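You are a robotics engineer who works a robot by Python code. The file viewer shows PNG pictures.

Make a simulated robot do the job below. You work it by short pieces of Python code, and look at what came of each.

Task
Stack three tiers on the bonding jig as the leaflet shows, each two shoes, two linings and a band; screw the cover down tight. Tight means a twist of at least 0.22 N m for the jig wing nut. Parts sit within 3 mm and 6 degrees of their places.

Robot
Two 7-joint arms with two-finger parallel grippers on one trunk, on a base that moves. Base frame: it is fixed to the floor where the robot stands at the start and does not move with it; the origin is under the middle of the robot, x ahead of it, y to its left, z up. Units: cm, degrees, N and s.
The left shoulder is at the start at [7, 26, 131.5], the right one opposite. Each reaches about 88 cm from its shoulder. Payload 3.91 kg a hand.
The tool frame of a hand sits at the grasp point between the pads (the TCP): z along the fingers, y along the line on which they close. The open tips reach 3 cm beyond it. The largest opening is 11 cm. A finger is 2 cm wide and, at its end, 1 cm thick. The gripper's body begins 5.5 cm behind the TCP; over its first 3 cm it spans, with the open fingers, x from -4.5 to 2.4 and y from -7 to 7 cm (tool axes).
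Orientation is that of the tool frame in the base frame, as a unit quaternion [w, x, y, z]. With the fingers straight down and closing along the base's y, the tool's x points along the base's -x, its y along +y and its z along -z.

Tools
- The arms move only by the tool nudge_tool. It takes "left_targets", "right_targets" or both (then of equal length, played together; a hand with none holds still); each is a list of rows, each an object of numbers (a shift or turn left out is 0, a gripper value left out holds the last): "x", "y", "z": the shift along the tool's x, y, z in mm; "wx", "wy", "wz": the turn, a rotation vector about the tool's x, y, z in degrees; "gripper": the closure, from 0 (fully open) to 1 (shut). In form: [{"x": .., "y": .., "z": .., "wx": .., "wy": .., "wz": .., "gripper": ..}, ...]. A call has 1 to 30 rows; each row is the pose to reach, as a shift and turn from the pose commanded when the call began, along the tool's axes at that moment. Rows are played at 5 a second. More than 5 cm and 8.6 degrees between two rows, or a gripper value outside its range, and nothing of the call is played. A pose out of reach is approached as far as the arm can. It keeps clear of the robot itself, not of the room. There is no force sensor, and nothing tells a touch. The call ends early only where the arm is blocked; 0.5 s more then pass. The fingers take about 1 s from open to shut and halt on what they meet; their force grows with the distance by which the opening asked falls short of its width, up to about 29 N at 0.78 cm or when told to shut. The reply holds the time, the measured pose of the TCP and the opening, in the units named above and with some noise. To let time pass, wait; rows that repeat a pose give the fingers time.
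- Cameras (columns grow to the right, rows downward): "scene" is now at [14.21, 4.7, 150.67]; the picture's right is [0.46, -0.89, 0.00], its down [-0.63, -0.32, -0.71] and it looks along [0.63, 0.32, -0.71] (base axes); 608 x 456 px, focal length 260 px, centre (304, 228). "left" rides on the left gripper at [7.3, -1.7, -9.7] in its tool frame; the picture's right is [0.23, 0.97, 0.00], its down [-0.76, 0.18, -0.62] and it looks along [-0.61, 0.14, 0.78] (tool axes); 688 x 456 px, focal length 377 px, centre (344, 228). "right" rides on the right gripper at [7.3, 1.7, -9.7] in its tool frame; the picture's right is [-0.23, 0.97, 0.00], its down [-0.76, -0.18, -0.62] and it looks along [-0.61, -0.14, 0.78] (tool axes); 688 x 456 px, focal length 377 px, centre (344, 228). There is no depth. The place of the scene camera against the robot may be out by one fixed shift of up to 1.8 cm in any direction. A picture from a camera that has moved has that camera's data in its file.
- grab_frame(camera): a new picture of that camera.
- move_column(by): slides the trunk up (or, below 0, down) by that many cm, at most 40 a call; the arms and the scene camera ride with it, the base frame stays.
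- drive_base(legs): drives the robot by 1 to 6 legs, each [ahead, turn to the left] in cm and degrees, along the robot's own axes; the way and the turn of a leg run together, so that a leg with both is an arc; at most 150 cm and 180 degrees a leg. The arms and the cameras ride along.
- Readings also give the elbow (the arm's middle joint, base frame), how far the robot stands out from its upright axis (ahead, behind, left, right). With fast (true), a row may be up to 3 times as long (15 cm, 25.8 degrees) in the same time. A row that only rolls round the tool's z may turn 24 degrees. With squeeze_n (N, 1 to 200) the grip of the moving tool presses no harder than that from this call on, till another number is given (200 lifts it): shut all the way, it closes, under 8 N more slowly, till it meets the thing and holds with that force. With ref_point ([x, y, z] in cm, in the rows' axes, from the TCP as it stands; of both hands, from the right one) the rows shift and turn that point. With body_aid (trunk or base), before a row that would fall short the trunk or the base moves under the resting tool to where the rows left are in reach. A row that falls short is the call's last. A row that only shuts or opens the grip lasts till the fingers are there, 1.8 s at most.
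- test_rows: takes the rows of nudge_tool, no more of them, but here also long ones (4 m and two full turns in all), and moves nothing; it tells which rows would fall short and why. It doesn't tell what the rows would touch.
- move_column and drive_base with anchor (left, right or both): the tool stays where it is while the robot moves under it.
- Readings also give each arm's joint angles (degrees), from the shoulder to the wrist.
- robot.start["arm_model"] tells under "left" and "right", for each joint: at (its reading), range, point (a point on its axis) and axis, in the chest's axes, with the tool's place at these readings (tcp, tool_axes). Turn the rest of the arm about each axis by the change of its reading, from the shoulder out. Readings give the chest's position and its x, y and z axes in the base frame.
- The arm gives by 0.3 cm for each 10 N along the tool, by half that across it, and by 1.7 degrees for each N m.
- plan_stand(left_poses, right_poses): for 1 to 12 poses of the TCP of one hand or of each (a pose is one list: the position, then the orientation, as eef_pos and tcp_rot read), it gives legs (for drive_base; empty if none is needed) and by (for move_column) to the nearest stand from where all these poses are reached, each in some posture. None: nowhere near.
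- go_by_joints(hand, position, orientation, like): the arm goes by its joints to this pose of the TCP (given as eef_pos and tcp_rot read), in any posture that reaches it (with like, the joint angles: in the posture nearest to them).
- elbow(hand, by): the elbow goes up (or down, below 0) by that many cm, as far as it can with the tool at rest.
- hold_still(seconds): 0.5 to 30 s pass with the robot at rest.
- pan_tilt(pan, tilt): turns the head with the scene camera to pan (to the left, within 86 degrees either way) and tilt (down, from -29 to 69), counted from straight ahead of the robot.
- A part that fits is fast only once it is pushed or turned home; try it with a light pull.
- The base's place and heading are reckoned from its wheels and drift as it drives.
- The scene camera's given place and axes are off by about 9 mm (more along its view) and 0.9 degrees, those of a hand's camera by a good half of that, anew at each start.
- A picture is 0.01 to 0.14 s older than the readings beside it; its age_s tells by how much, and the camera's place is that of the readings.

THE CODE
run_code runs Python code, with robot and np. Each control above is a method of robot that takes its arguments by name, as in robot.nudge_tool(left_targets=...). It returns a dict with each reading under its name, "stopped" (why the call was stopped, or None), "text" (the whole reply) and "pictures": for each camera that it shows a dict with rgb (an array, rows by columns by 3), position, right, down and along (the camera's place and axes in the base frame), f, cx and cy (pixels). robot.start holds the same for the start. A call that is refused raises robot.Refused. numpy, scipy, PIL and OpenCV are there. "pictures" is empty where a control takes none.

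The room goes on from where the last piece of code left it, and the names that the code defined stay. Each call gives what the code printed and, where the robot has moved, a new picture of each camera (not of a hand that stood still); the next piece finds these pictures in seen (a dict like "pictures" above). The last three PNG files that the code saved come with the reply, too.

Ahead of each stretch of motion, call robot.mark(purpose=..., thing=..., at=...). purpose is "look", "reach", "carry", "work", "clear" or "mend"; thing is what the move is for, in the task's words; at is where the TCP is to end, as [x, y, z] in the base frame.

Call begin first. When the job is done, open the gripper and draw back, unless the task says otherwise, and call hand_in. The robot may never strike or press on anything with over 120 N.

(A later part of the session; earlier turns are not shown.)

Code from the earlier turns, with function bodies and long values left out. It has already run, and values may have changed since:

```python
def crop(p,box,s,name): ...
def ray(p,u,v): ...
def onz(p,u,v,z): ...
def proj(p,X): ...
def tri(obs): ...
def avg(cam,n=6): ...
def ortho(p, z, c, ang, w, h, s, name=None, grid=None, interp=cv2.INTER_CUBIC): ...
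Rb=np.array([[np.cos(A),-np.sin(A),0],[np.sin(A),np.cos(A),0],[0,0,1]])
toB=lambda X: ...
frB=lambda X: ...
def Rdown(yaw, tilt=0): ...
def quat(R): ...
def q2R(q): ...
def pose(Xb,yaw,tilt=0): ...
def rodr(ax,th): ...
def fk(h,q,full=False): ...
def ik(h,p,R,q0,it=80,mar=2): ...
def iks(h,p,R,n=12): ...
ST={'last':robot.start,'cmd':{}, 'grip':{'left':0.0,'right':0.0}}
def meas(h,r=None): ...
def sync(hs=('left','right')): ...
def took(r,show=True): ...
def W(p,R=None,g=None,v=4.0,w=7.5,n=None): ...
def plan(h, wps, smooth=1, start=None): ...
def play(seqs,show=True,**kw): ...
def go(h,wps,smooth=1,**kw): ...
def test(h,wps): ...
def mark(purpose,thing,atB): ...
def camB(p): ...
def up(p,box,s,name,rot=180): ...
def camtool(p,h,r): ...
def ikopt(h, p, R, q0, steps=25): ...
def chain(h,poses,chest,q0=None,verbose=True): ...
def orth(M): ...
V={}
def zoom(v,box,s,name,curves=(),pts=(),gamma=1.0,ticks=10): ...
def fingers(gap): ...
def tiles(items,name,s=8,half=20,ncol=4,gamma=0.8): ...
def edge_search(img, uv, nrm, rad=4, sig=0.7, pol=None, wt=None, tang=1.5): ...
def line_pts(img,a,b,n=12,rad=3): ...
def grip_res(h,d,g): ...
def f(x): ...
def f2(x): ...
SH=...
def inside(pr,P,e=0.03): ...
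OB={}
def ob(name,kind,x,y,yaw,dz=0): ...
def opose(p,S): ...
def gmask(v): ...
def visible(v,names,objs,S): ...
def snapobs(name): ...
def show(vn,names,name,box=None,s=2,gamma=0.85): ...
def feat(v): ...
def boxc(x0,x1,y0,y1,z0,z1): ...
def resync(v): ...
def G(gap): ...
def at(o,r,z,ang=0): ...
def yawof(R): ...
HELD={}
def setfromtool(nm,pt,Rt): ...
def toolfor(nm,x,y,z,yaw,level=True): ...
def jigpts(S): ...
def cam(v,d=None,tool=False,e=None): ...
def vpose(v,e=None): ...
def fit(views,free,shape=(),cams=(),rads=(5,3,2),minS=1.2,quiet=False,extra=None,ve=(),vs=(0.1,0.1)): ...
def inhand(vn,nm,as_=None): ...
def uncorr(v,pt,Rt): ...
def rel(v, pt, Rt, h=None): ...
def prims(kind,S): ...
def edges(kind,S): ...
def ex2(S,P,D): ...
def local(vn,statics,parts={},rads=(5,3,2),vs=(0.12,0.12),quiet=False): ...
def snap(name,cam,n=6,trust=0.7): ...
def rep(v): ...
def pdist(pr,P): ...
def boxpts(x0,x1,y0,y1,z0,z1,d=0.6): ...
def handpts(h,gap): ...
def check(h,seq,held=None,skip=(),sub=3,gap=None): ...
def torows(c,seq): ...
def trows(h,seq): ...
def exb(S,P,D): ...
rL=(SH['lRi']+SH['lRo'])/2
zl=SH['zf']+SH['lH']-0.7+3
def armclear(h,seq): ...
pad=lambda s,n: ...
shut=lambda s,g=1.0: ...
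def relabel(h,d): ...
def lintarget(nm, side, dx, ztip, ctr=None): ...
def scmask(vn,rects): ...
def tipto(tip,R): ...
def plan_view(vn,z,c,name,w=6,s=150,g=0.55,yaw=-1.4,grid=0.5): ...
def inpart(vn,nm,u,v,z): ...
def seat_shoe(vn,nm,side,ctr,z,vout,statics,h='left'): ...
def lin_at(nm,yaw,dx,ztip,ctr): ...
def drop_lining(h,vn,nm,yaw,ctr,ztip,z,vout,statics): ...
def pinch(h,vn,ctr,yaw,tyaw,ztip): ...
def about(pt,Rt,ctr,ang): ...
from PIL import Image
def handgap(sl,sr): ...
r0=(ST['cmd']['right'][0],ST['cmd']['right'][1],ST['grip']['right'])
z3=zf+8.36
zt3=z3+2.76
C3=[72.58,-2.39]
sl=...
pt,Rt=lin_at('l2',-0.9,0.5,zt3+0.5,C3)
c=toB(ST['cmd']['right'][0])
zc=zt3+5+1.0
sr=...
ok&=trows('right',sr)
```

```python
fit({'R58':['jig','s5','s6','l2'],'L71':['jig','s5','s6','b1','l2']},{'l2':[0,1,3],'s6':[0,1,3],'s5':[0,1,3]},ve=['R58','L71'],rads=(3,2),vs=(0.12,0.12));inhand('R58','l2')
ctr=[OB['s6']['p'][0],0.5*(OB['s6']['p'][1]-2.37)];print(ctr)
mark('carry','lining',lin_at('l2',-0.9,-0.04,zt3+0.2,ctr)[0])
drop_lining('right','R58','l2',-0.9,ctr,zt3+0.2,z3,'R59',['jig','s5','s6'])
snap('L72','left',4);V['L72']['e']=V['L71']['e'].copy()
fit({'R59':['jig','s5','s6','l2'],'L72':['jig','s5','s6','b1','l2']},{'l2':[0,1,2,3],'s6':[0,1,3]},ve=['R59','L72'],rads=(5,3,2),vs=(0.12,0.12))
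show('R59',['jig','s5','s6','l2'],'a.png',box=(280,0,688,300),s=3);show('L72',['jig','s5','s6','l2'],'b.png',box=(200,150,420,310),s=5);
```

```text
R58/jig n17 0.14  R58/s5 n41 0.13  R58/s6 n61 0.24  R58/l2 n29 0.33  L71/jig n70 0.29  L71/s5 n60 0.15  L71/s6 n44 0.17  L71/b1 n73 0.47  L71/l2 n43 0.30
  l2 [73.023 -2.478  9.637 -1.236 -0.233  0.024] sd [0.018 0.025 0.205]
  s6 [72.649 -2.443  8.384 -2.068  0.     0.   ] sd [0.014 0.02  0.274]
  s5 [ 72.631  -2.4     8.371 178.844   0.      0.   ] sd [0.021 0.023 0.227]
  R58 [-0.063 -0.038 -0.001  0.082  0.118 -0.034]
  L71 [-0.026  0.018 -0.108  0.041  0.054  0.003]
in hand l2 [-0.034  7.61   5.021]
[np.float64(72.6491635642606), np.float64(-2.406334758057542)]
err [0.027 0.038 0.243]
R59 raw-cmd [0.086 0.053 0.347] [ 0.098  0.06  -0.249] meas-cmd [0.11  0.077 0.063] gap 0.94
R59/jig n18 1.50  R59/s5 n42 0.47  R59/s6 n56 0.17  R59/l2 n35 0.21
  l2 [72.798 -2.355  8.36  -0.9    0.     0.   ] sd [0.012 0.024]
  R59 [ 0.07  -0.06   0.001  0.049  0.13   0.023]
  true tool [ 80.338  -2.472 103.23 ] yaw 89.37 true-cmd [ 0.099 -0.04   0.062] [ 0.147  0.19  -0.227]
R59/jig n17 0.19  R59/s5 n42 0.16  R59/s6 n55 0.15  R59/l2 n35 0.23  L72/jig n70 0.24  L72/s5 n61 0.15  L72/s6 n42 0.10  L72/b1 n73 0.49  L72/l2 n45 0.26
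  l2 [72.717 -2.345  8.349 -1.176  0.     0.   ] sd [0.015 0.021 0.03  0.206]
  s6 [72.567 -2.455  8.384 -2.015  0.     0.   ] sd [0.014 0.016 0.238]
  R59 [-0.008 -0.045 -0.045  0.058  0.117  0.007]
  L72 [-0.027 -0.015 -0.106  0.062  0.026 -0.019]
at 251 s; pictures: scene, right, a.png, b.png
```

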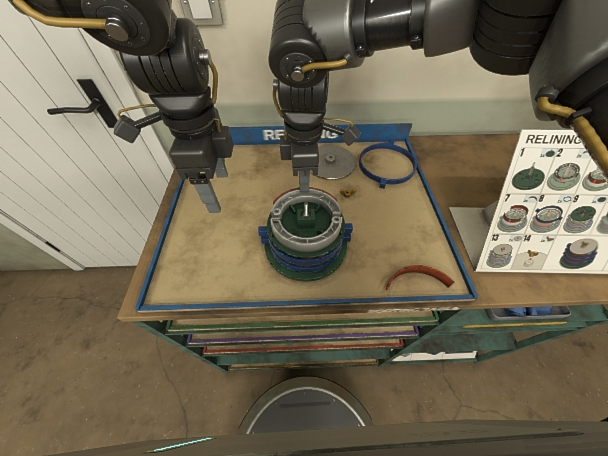

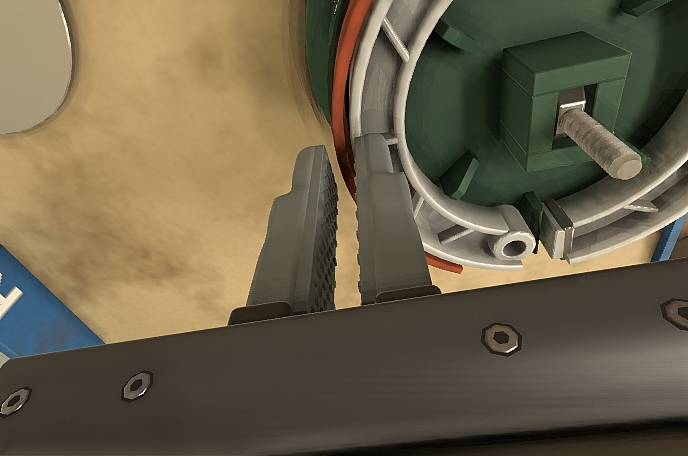

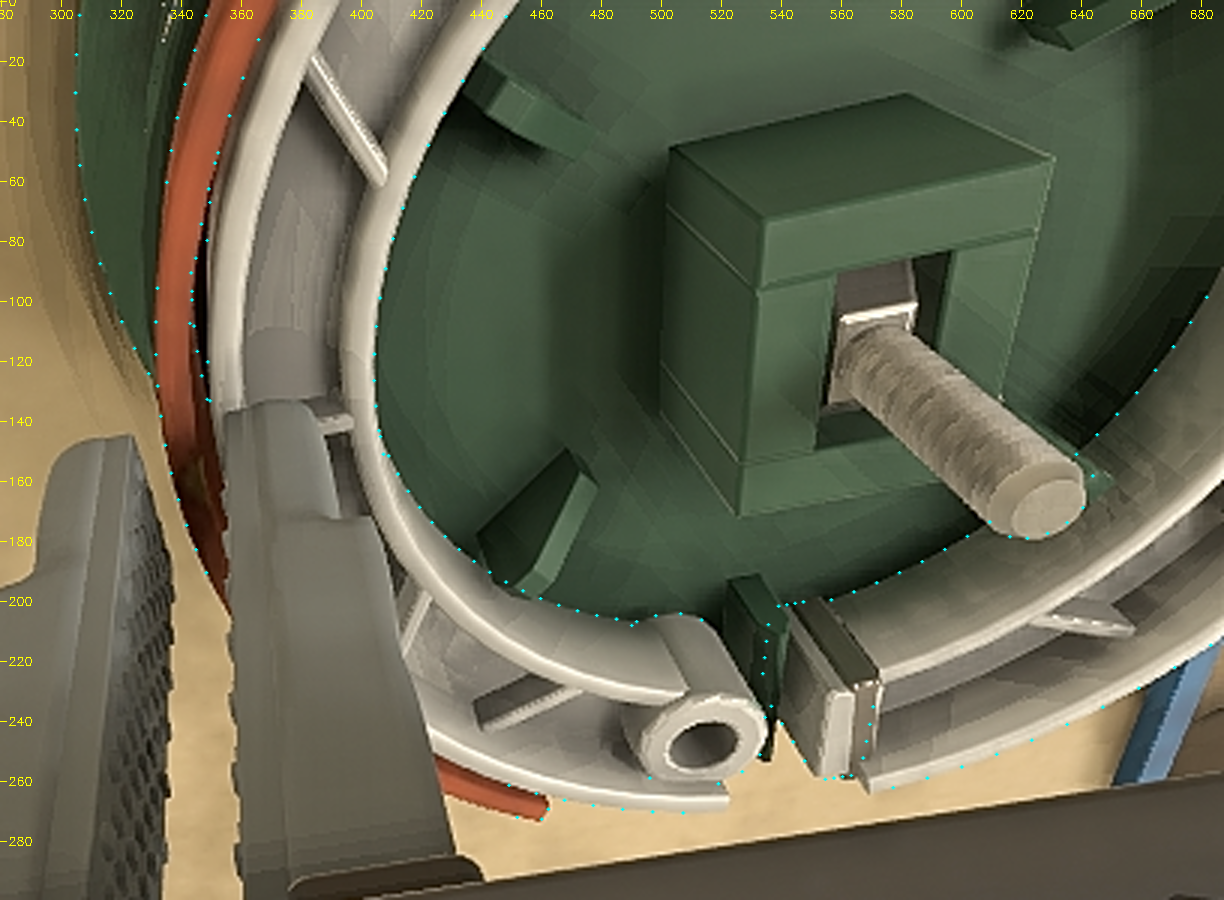

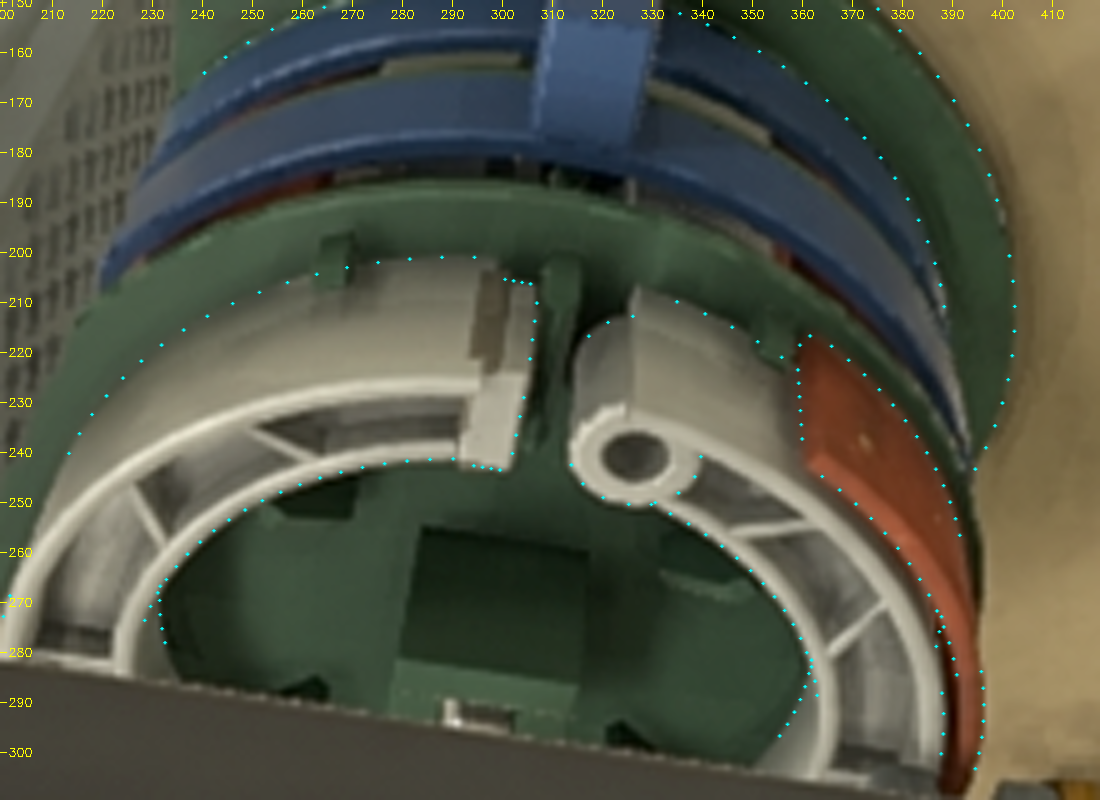

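```python
pt,Rt=pinch('right','R59',[72.57,-2.40],-1.0,89.0,zt3-1.7)
mark('clear','lining',pt)
go('right',[W(None,None,G(3.8),n=1.5)],smooth=0,show=False)
rep(snap('R60','right',4));snap('L73','left',4);V['L73']['e']=V['L72']['e'].copy()
OB['s6']['p'][:4]=[72.57,-2.42,8.37,-1.5];OB['l2']['p'][:4]=[72.55,-2.40,8.36,-1.2]
fit({'R60':['jig','s5','s6','l2'],'L73':['jig','s5','s6','b1','l2']},{'l2':[0,1,3],'s6':[0,1,3],'s5':[0,1,3]},ve=['R60','L73'],rads=(5,3,2),vs=(0.12,0.12))
show('R60',['jig','s5','s6','l2'],'a.png',box=(240,0,688,300),s=3);show('L73',['jig','s5','s6','l2'],'b.png',box=(200,150,420,310),s=5);
```

```text
rows 6 fing-s6 0.14@1; fing-l2 0.37@1; fing-p2 1.08@6
pinch gap 2.69
R60 raw-cmd [0.14  0.123 0.267] [ 0.093 -0.033  0.165] meas-cmd [ 0.106  0.192 -0.099] gap 3.78
R60/jig n13 0.19  R60/s5 n19 0.12  R60/s6 n47 0.11  R60/l2 n34 0.20  L73/jig n70 0.26  L73/s5 n62 0.12  L73/s6 n41 0.25  L73/b1 n73 0.46  L73/l2 n41 0.28
  l2 [72.619 -2.151  8.36  -2.128  0.     0.   ] sd [0.017 0.026 0.349]
  s6 [72.661 -2.168  8.37  -1.118  0.     0.   ] sd [0.016 0.025 0.57 ]
  s5 [ 72.631  -2.354   8.371 176.752   0.      0.   ] sd [0.023 0.026 0.259]
  R60 [-0.061  0.014 -0.061  0.048  0.018 -0.003]
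  L73 [-0.035 -0.012 -0.15   0.04   0.009 -0.027]
at 263 s; pictures: scene, right, a.png, b.png
```

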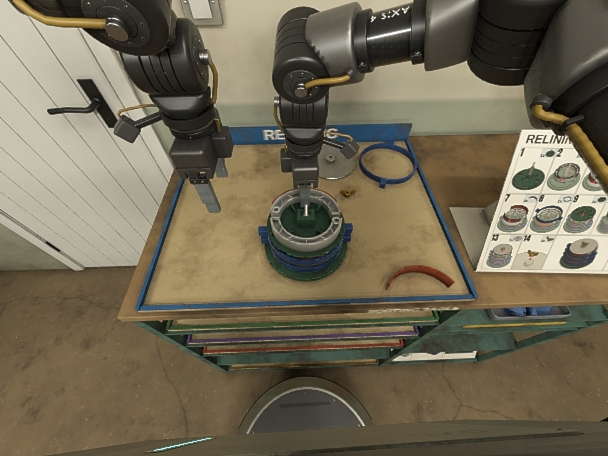

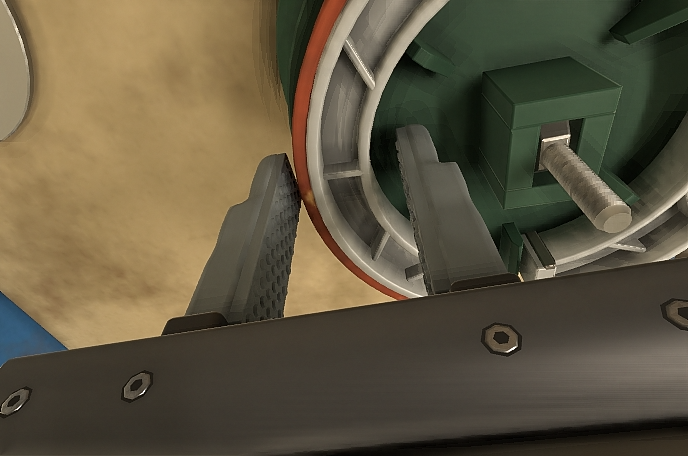

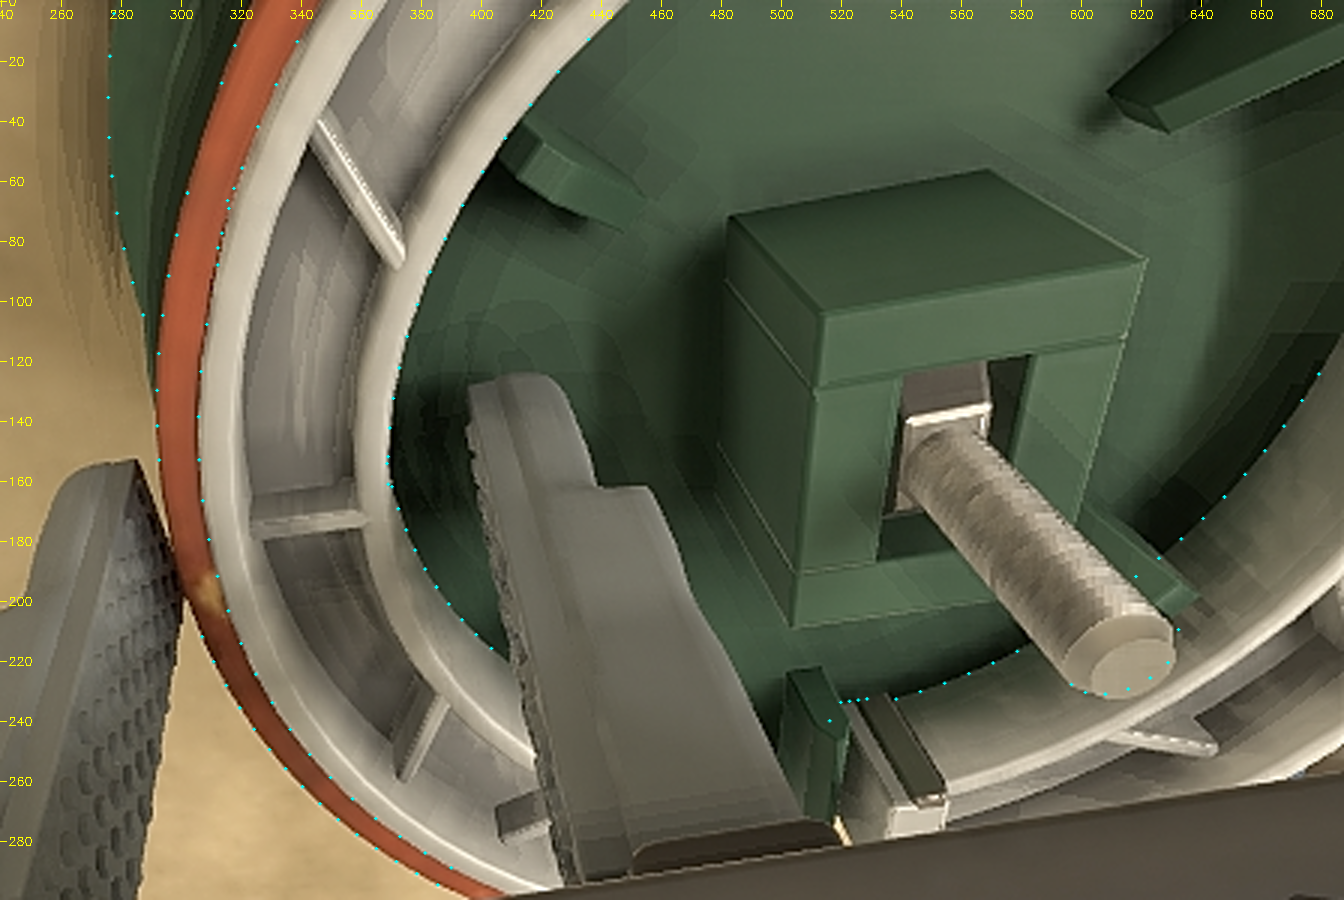

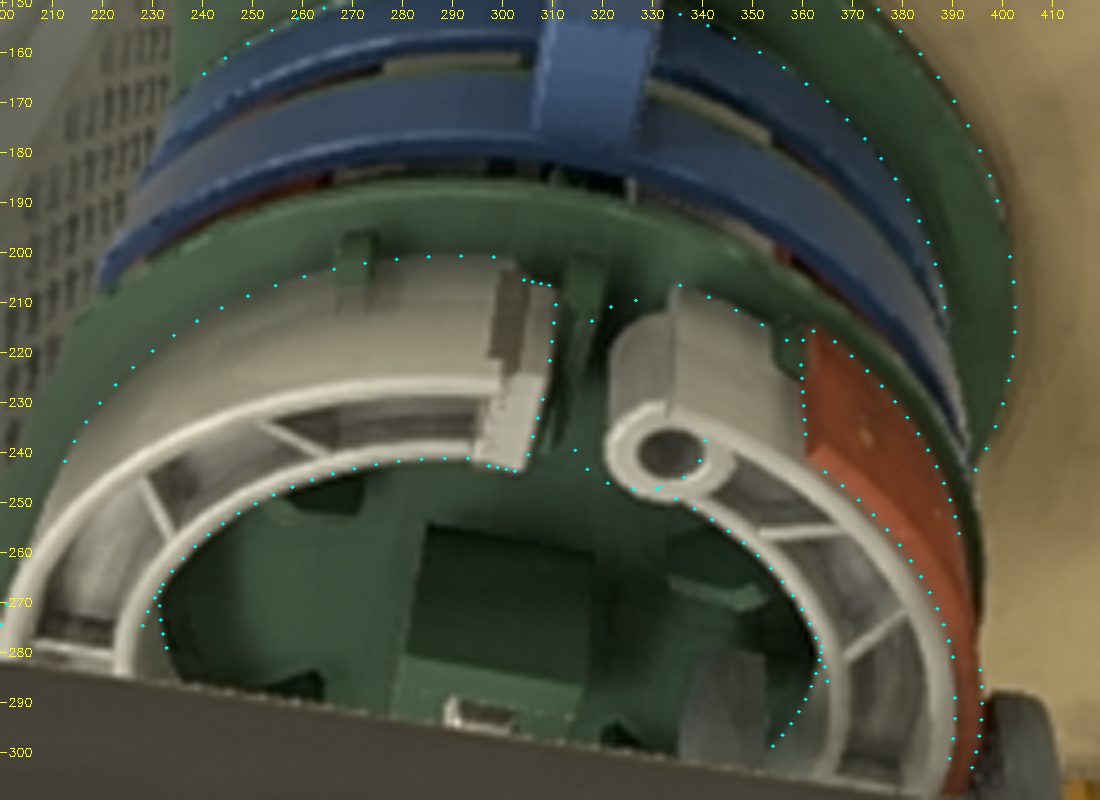

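```python
OB['s6']['p'][:4]=[72.66,-2.17,8.37,-4.8]
fit({'R60':['jig','s5','s6','l2'],'L73':['jig','s5','s6','b1','l2']},{'l2':[0,1,3],'s6':[0,1,3],'s5':[0,1,3]},ve=['R60','L73'],rads=(3,2),vs=(0.12,0.12))
print(vpose(V['R60'])[0],yawof(vpose(V['R60'])[1]),toB(ST['cmd']['right'][0]))
a=plan_view('R58',z3+SH['hH'],C3,None,w=5,s=160,grid=0.5);b=plan_view('R60',z3+SH['hH'],C3,None,w=5,s=160,grid=0.5);Image.fromarray(np.hstack([a,b])).save('a.png')
show('L73',['jig','s5','s6','l2'],'b.png',box=(200,150,420,310),s=5);
```

```text
R60/jig n14 0.18  R60/s5 n19 0.13  R60/s6 n48 0.09  R60/l2 n34 0.20  L73/jig n70 0.26  L73/s5 n62 0.11  L73/s6 n43 0.17  L73/b1 n73 0.46  L73/l2 n41 0.27
  l2 [72.618 -2.154  8.36  -2.122  0.     0.   ] sd [0.016 0.026 0.349]
  s6 [72.66  -2.171  8.37  -5.483  0.     0.   ] sd [0.015 0.025 0.325]
  s5 [ 72.629  -2.353   8.371 176.748   0.      0.   ] sd [0.022 0.026 0.258]
  R60 [-0.062  0.009 -0.058  0.05   0.019 -0.002]
  L73 [-0.038 -0.012 -0.151  0.041  0.002 -0.029]
[ 78.953  -2.43  101.286] 89.40606750364053 [ 78.978  -2.487 101.319]
at 263 s; pictures: a.png, b.png
```

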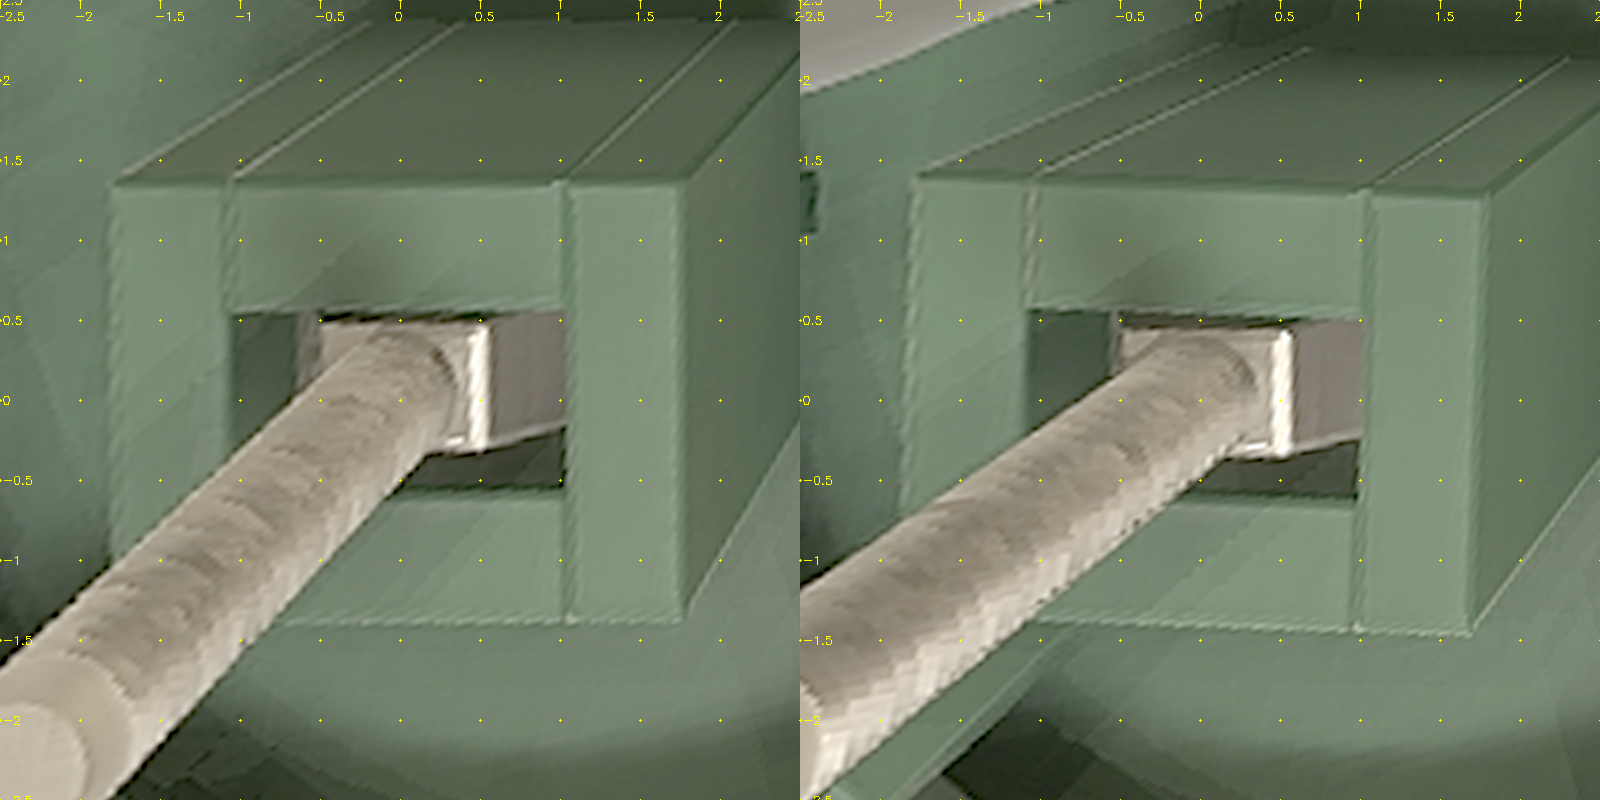

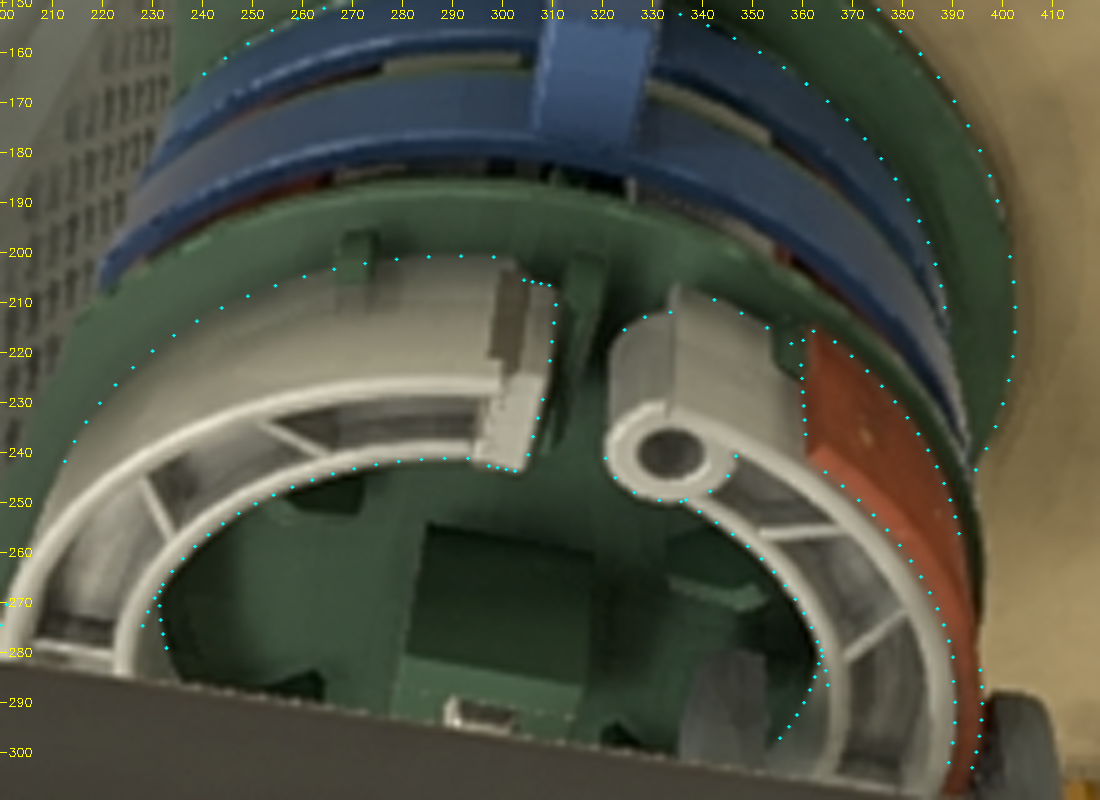

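```python
c=toB(ST['cmd']['right'][0]);Rc_=Rb.T@ST['cmd']['right'][1]
p2_,R2_=about(c,Rc_,[72.64,-2.16],2.8);p2_=p2_+[-0.02,-0.21,0]
mark('mend','shoe and lining',p2_)
r0=(ST['cmd']['right'][0],ST['cmd']['right'][1],1.0)
play({'right':[r0]},show=False);print('gap',ST['last']['right_finger_gap'])
go('right',[W(p2_,R2_,n=3),W(None,n=1)],smooth=0,show=False)
mark('clear','lining',p2_)
go('right',[W(None,None,G(3.8),n=2)],smooth=0,show=False)
rep(snap('R61','right',4));snap('L74','left',4);V['L74']['e']=V['L73']['e'].copy()
OB['s6']['p'][:4]=[72.62,-2.38,8.37,-2.7];OB['l2']['p'][:4]=[72.58,-2.37,8.36,0.5];OB['s5']['p'][3]=178.6
fit({'R61':['jig','s5','s6','l2'],'L74':['jig','s5','s6','b1','l2']},{'l2':[0,1,3],'s6':[0,1,3],'s5':[0,1,3]},ve=['R61','L74'],rads=(5,3,2),vs=(0.12,0.12))
plan_view('R61',z3+SH['hH'],C3,'a.png',w=5,s=160,grid=0.5);show('L74',['jig','s5','s6','l2'],'b.png',box=(200,150,420,310),s=5);
```

```text
gap 2.64
R61 raw-cmd [0.139 0.123 0.25 ] [ 0.084  0.187 -0.063] meas-cmd [-0.     0.221  0.031] gap 3.73
R61/jig n16 0.26  R61/s5 n19 0.15  R61/s6 n45 0.11  R61/l2 n36 0.17  L74/jig n70 0.26  L74/s5 n59 0.15  L74/s6 n42 0.21  L74/b1 n73 0.48  L74/l2 n44 0.24
  l2 [72.544 -2.309  8.36   0.7    0.     0.   ] sd [0.018 0.025 0.361]
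  s6 [72.587 -2.33   8.37  -1.691  0.     0.   ] sd [0.018 0.025 0.344]
  s5 [ 72.608  -2.378   8.371 179.539   0.      0.   ] sd [0.025 0.026 0.274]
  R61 [ 0.033  0.056 -0.086  0.077  0.049 -0.007]
  L74 [-0.039 -0.015 -0.118  0.06   0.006 -0.017]
at 276 s; pictures: scene, a.png, b.png
```

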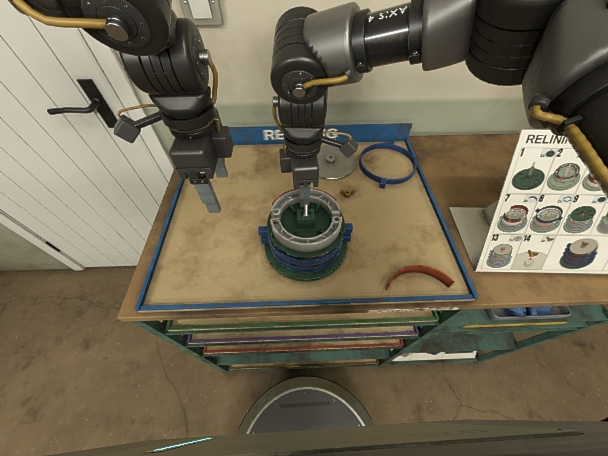

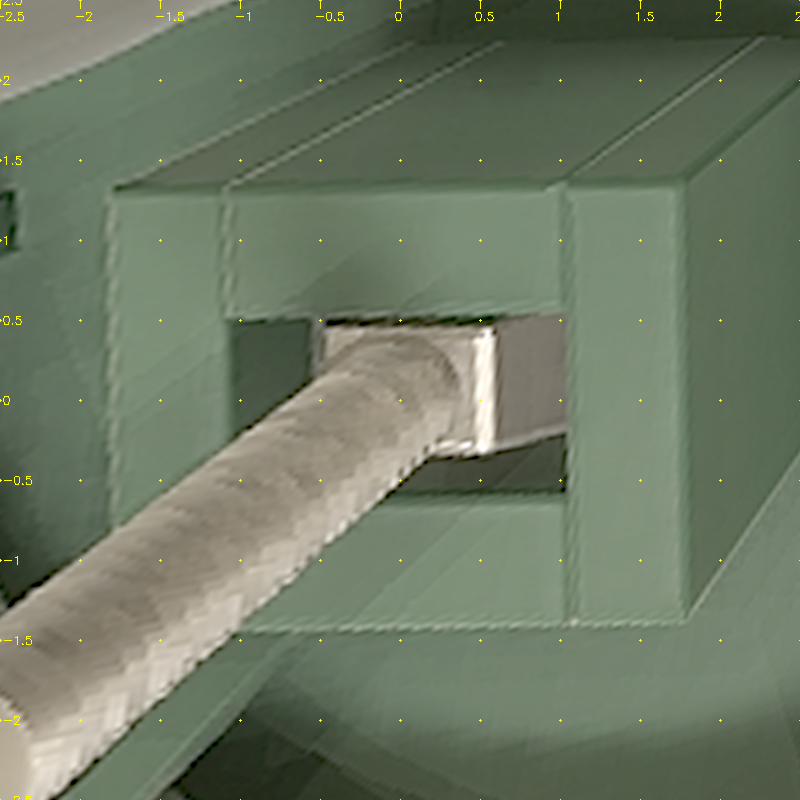

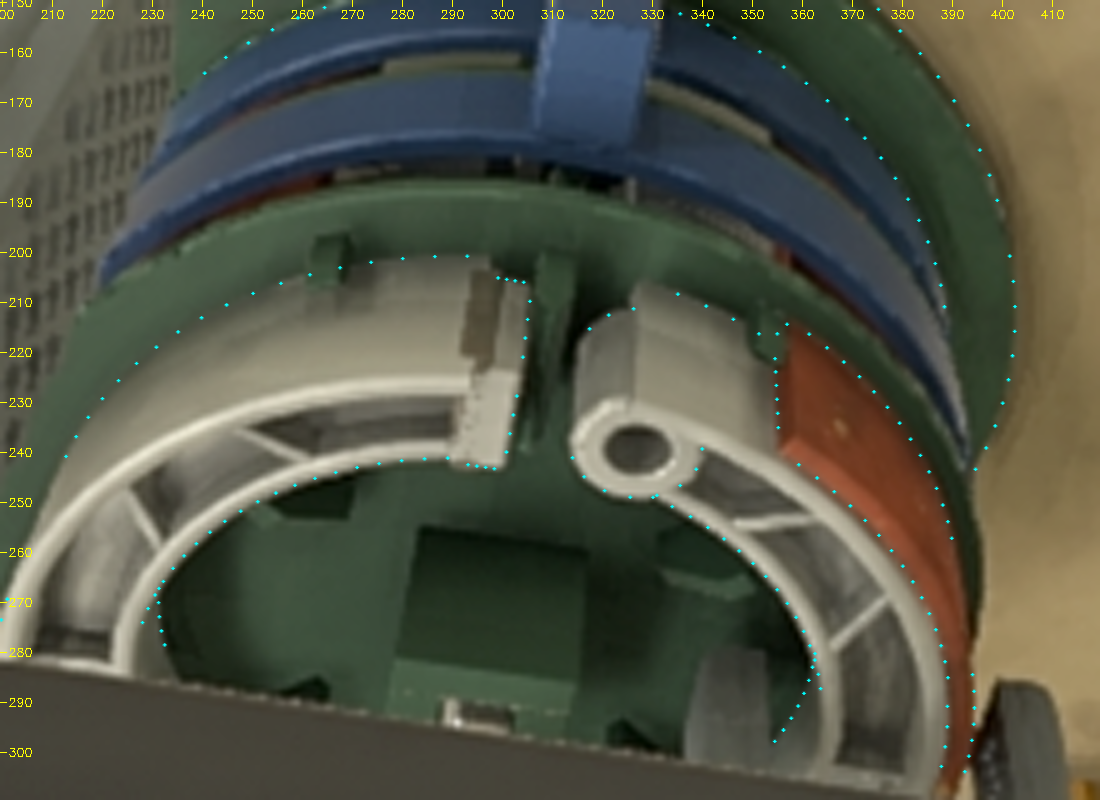

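```python
OB['l2']['p'][3]=0.2
c=toB(ST['cmd']['right'][0]);gl=at('l1',rL,zl+0.05);Rl=Rdown(270+OB['l1']['p'][3])
sr=plan('right',[W(c+[0,0,2.2],None,v=2.2),W(c+[0.3,-0.6,4.0],None,G(3.6)),W([75,-18,105],Rdown(150),G(3)),W([66,-24,101],Rdown(235),G(2.2)),W(gl+[0,0,3.6],Rl,G(2.0)),W(gl+[0,0,2.0],Rl,G(2.0),v=2)],smooth=1.5)
check('right',sr);armclear('right',sr);l0=(ST['cmd']['left'][0],ST['cmd']['left'][1],ST['grip']['left']);handgap([l0],sr)
if trows('right',sr):
    mark('reach','lining',gl);play({'right':sr})
    rep(snap('R62','right',4));V['R62']['e']=np.zeros(6);fit({'R62':['l1']},{'l1':[0,1]},ve=['R62'],rads=(6,3,2),vs=(0.1,0.1));show('R62',['l1','jig'],'a.png')
```

```text
rows 28 fing-l2 0.49@1; fing-s6 0.72@2; fing-p2 1.33@1
arm axis to leaflet 15.7 q [ 110.   36. -125.  133.  -62.   -3.  -87.] margin 11
hand gap (7.5, 0)
every row is in reach
t 281.6 stopped None
  left B [ 72.97   13.574 110.47 ] gap 7.61 err [-0.03   0.074  0.07 ] [ 0.122 -0.194 -0.012] q [123.0, 18.9, -113.9, 110.7, -67.5, 24.5, 88.9]
  right B [ 63.853 -25.539  96.1  ] gap 2.05 err [0.029 0.074 0.167] [-0.194 -0.123 -0.067] q [109.7, 34.9, -124.1, 133.1, -62.9, -3.0, -86.4]
  chest [ 24.57   -0.354 124.16 ]
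R62 raw-cmd [ 0.13  -0.056  0.371] [-0.155 -0.169 -0.037] meas-cmd [0.029 0.074 0.167] gap 2.05
R62/l1 n63 0.13
  l1 [ 56.058 -25.533   0.     -1.25    0.      0.   ] sd [0.101 0.105]
  R62 [ 0.    -0.    -0.016 -0.029  0.012  0.   ]
at 282 s; pictures: scene, right, a.png
```

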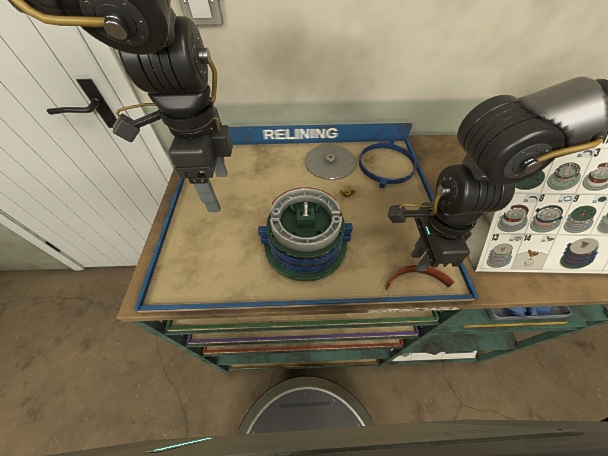

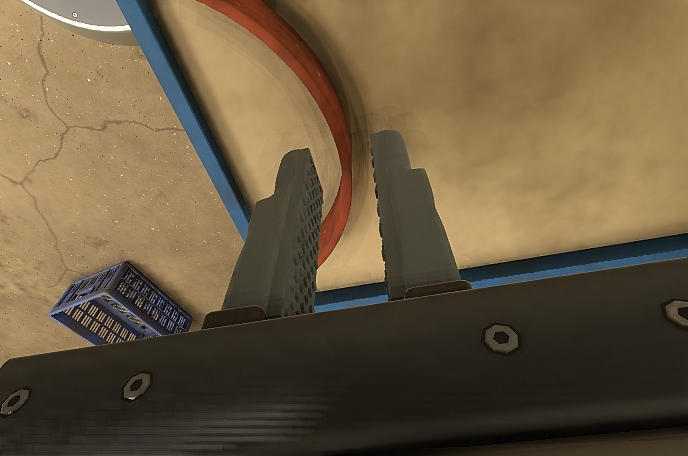

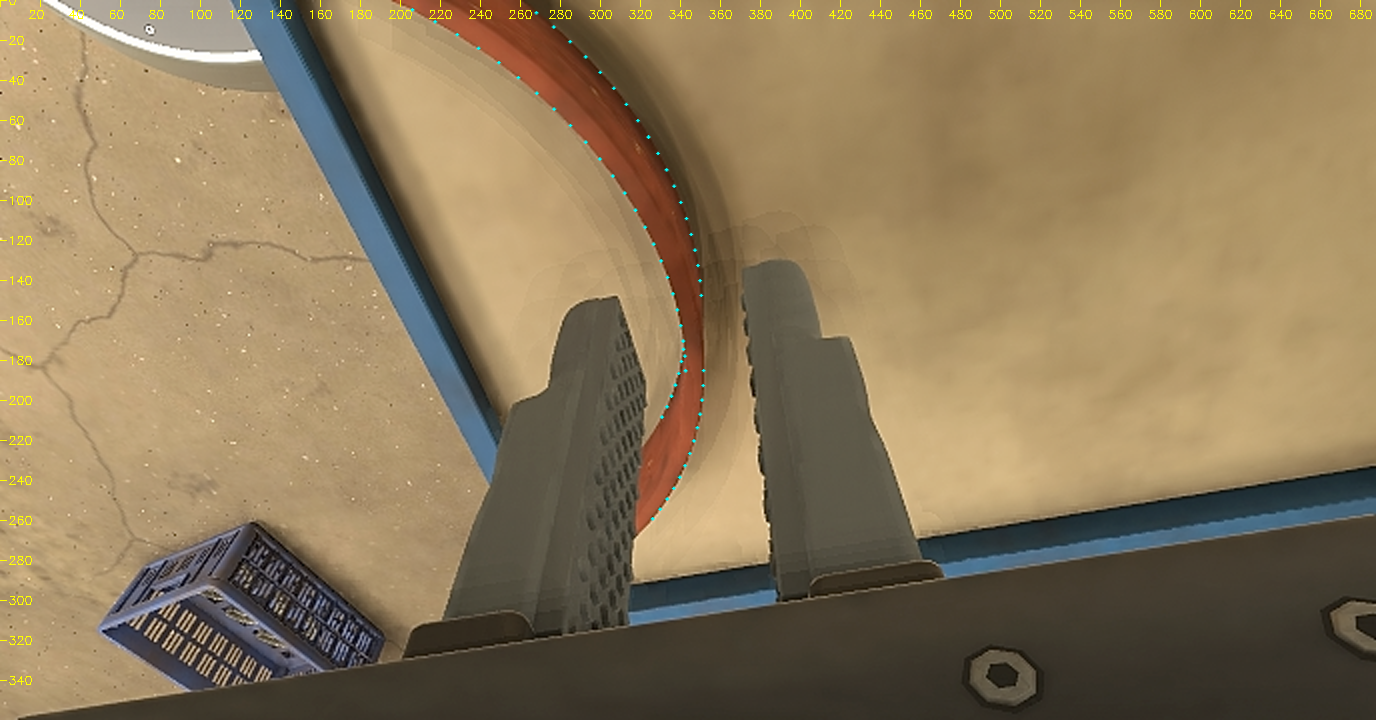

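```python
pr,Rr=rel(V['R62'],at('l1',rL,zl+0.05),Rdown(268.75));sr=plan('right',[W(pr+[0,0,0.8],Rr,G(1.8),v=1.2),W(pr,v=0.8)],smooth=0.8);check('right',sr)
mark('reach','lining',pr);play({'right':shut(sr)},show=False)
rep(snap('R63','right',2));V['R63']['e']=V['R62']['e'].copy();fit({'R63':['l1']},{'l1':[0,1]},ve=['R63'],rads=(4,2),vs=(0.1,0.1));inhand('R63','l1');print(HELD['l1'][1])
assert 0.3<ST['last']['right_finger_gap']<0.55
c=toB(ST['cmd']['right'][0]);pt,Rt=lin_at('l1',179.4,0.55,zt3+0.55,[72.6,-2.38]);print(pt,yawof(Rt));zc=zt3+5+1.0
sr=plan('right',[W(c+[0,0,3.0],None,v=2.5),W([63.5,-24,101],Rdown(240)),W([62.5,-17,zc],Rdown(175)),W([63,-6,zc],Rdown(108)),W([pt[0]-0.4,pt[1]-0.4,zc-0.2],Rt),W([pt[0]-0.15,pt[1],zc-1.0],v=2),W(pt,v=1.2)],smooth=1.5)
check('right',sr,'l1');handgap([l0],sr);armclear('right',sr)
if trows('right',sr):
    mark('carry','lining',pt);play({'right':sr})
    for n_,c_ in (('R64','right'),('L75','left')): rep(snap(n_,c_,4))
    setfromtool('l1',*vpose(V['R64']));print(OB['l1']['p'])
    V['R64']['e']=np.zeros(6);V['L75']['e']=V['L74']['e'].copy()
    fit({'R64':['jig','s5','s6','l1'],'L75':['jig','s5','s6','b1','l2','l1']},{'l1':[0,1,3],'s5':[0,1,3]},ve=['R64','L75'],rads=(5,3,2),vs=(0.12,0.12));inhand('R64','l1','tmp');print(HELD['l1'][0])
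    show('R64',['jig','s5','s6','l1','l2'],'a.png');show('L75',['jig','s5','s6','b1','b2','l2','l1'],'b.png',box=(190,150,410,310),s=5)
```

```text
rows 3 fing-l1 0.66@2
R63 raw-cmd [0.122 0.107 0.351] [-0.085 -0.097 -0.077] meas-cmd [0.114 0.093 0.172] gap 0.41
R63/l1 n31 0.11
  l1 [ 56.094 -25.539   0.     -1.25    0.      0.   ] sd [0.102 0.105]
  R63 [ 0.    -0.     0.003 -0.008  0.004  0.   ]
in hand l1 [-0.046 -7.611  5.043]
[[ 0.001  1.     0.002]
 [ 1.    -0.001 -0.001]
 [-0.001  0.002 -1.   ]]
[ 64.433  -2.327 103.586] 89.3594269583049
rows 29 held-floor 0.19@1; held-s5 0.36@29; fing-s5 0.56@29; held-p2 1.32@29
hand gap (8.5, 28)
arm axis to leaflet 15.4 q [ 120.   -0. -114.  117.  -55.   16.  117.] margin 23
every row is in reach
t 289.3 stopped None
  left B [ 72.974  13.583 110.46 ] gap 7.61 err [-0.026  0.083  0.06 ] [ 0.122 -0.194 -0.012] q [122.9, 18.9, -114.0, 110.7, -67.4, 24.4, 89.0]
  right B [ 64.557  -2.099 103.66 ] gap 0.41 err [0.124 0.228 0.074] [-0.102 -0.06   0.151] q [116.1, 0.2, -109.7, 116.2, -61.5, 15.2, 115.3]
  chest [ 24.529  -0.325 124.39 ]
R64 raw-cmd [0.32  0.215 0.301] [-0.092  0.05   0.227] meas-cmd [0.124 0.228 0.074] gap 0.41
L75 raw-cmd [-0.106  0.145 -0.123] [-0.005 -0.241 -0.053] meas-cmd [-0.026  0.083  0.06 ] gap 7.61
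[ 72.112  -2.286   9.686 179.627  -0.093   0.05 ]
R64/jig n29 0.23  R64/s5 n50 0.24  R64/s6 n81 0.16  R64/l1 n31 0.08  L75/jig n70 0.26  L75/s5 n50 0.20  L75/s6 n42 0.19  L75/b1 n73 0.43  L75/l2 n43 0.13  L75/l1 n28 0.19
  l1 [ 72.186  -2.276   9.686 179.719  -0.093   0.05 ] sd [0.016 0.017 0.242]
  s5 [ 72.588  -2.409   8.371 179.307   0.      0.   ] sd [0.014 0.012 0.172]
  R64 [ 0.075  0.016  0.019  0.033  0.01  -0.052]
  L75 [-0.019  0.041 -0.068  0.032 -0.066 -0.053]
in hand l1 [-0.043 -7.611  5.06 ]
[-0.046 -7.611  5.043]
at 289 s; pictures: scene, right, a.png, b.png
```

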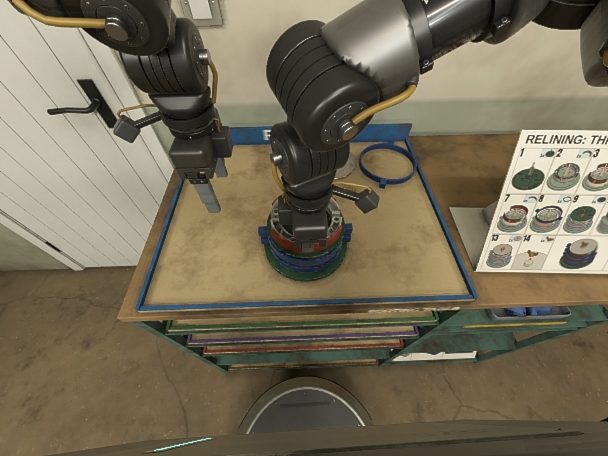

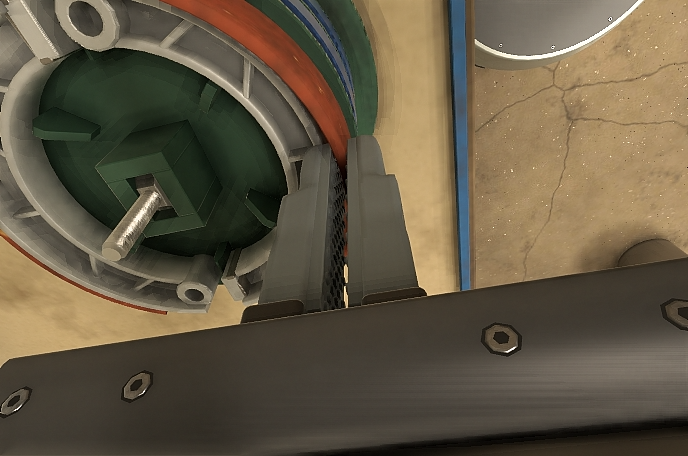

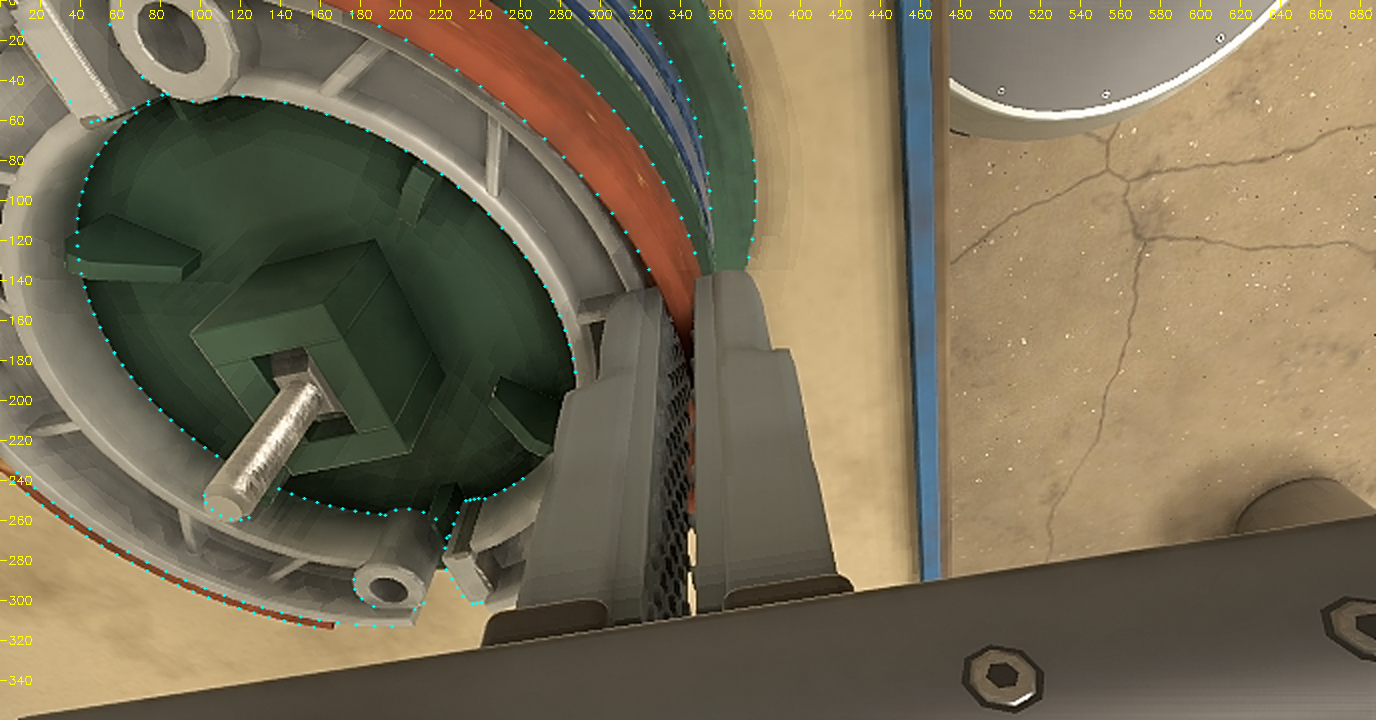

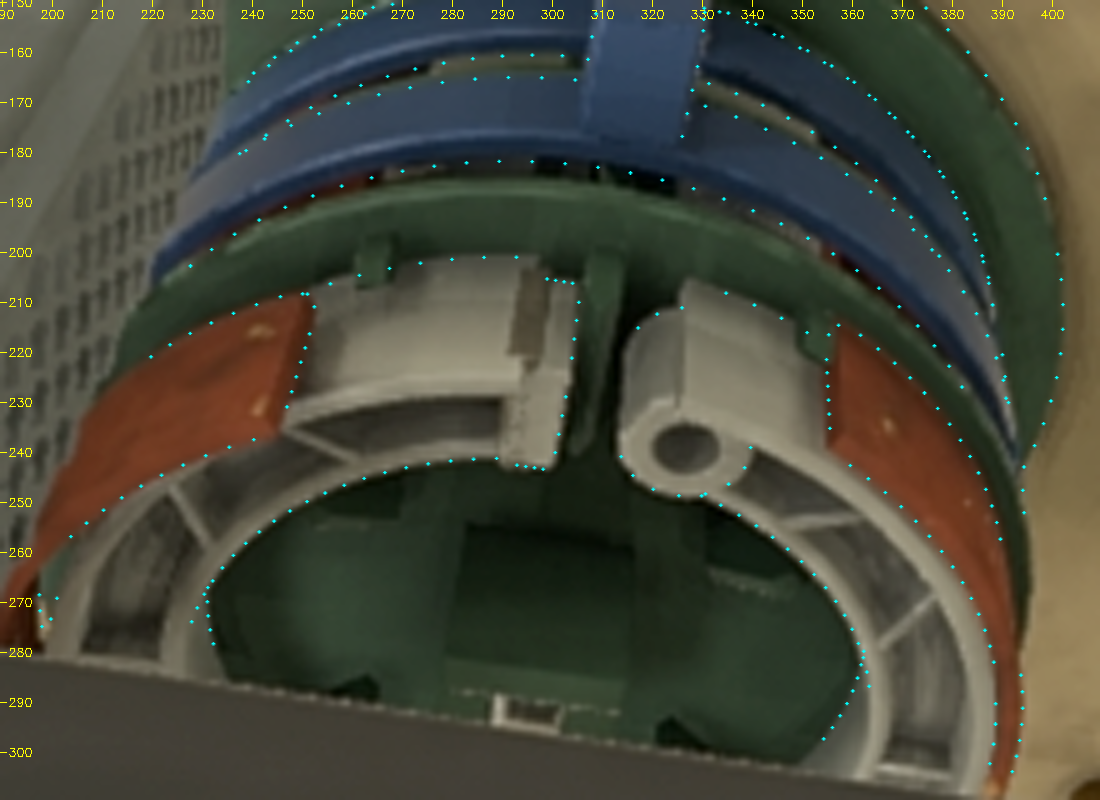

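```python
HELD['l1']=HELD['tmp'];ctr=[72.6,-2.40]
mark('carry','lining',lin_at('l1',179.35,-0.04,zt3+0.2,ctr)[0])
drop_lining('right','R64','l1',179.35,ctr,zt3+0.2,z3,'R65',['jig','s5','s6'])
snap('L76','left',4);V['L76']['e']=V['L75']['e'].copy()
fit({'R65':['jig','s5','s6','l1'],'L76':['jig','s5','s6','b1','l2','l1']},{'l1':[0,1,2,3],'s5':[0,1,3]},ve=['R65','L76'],rads=(5,3,2),vs=(0.12,0.12))
show('R65',['jig','s5','s6','l1','l2'],'a.png',box=(0,0,420,320),s=3);show('L76',['jig','s5','s6','l2','l1'],'b.png',box=(190,150,410,310),s=5);
```

```text
err [0.005 0.12  0.189]
R65 raw-cmd [0.14  0.161 0.277] [0.074 0.173 0.201] meas-cmd [0.123 0.188 0.079] gap 0.99
R65/jig n29 0.49  R65/s5 n39 0.24  R65/s6 n84 0.23  R65/l1 n45 0.22
  l1 [ 72.439  -2.455   8.36  179.35    0.      0.   ] sd [0.012 0.016]
  R65 [ 0.015 -0.047 -0.017  0.006 -0.116 -0.077]
  true tool [ 64.937  -2.405 103.197] yaw 89.11 true-cmd [0.054 0.006 0.036] [0.08  0.057 0.124]
R65/jig n29 0.39  R65/s5 n39 0.26  R65/s6 n86 0.17  R65/l1 n46 0.08  L76/jig n70 0.27  L76/s5 n50 0.25  L76/s6 n43 0.19  L76/b1 n73 0.54  L76/l2 n42 0.17  L76/l1 n34 0.14
  l1 [ 72.468  -2.411   8.288 181.319   0.      0.   ] sd [0.015 0.015 0.031 0.284]
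  s5 [ 72.633  -2.412   8.371 179.365   0.      0.   ] sd [0.014 0.012 0.154]
  R65 [ 0.05  -0.047 -0.008 -0.025  0.002 -0.009]
  L76 [-0.05   0.006 -0.081  0.119 -0.101 -0.077]
at 291 s; pictures: scene, right, a.png, b.png
```

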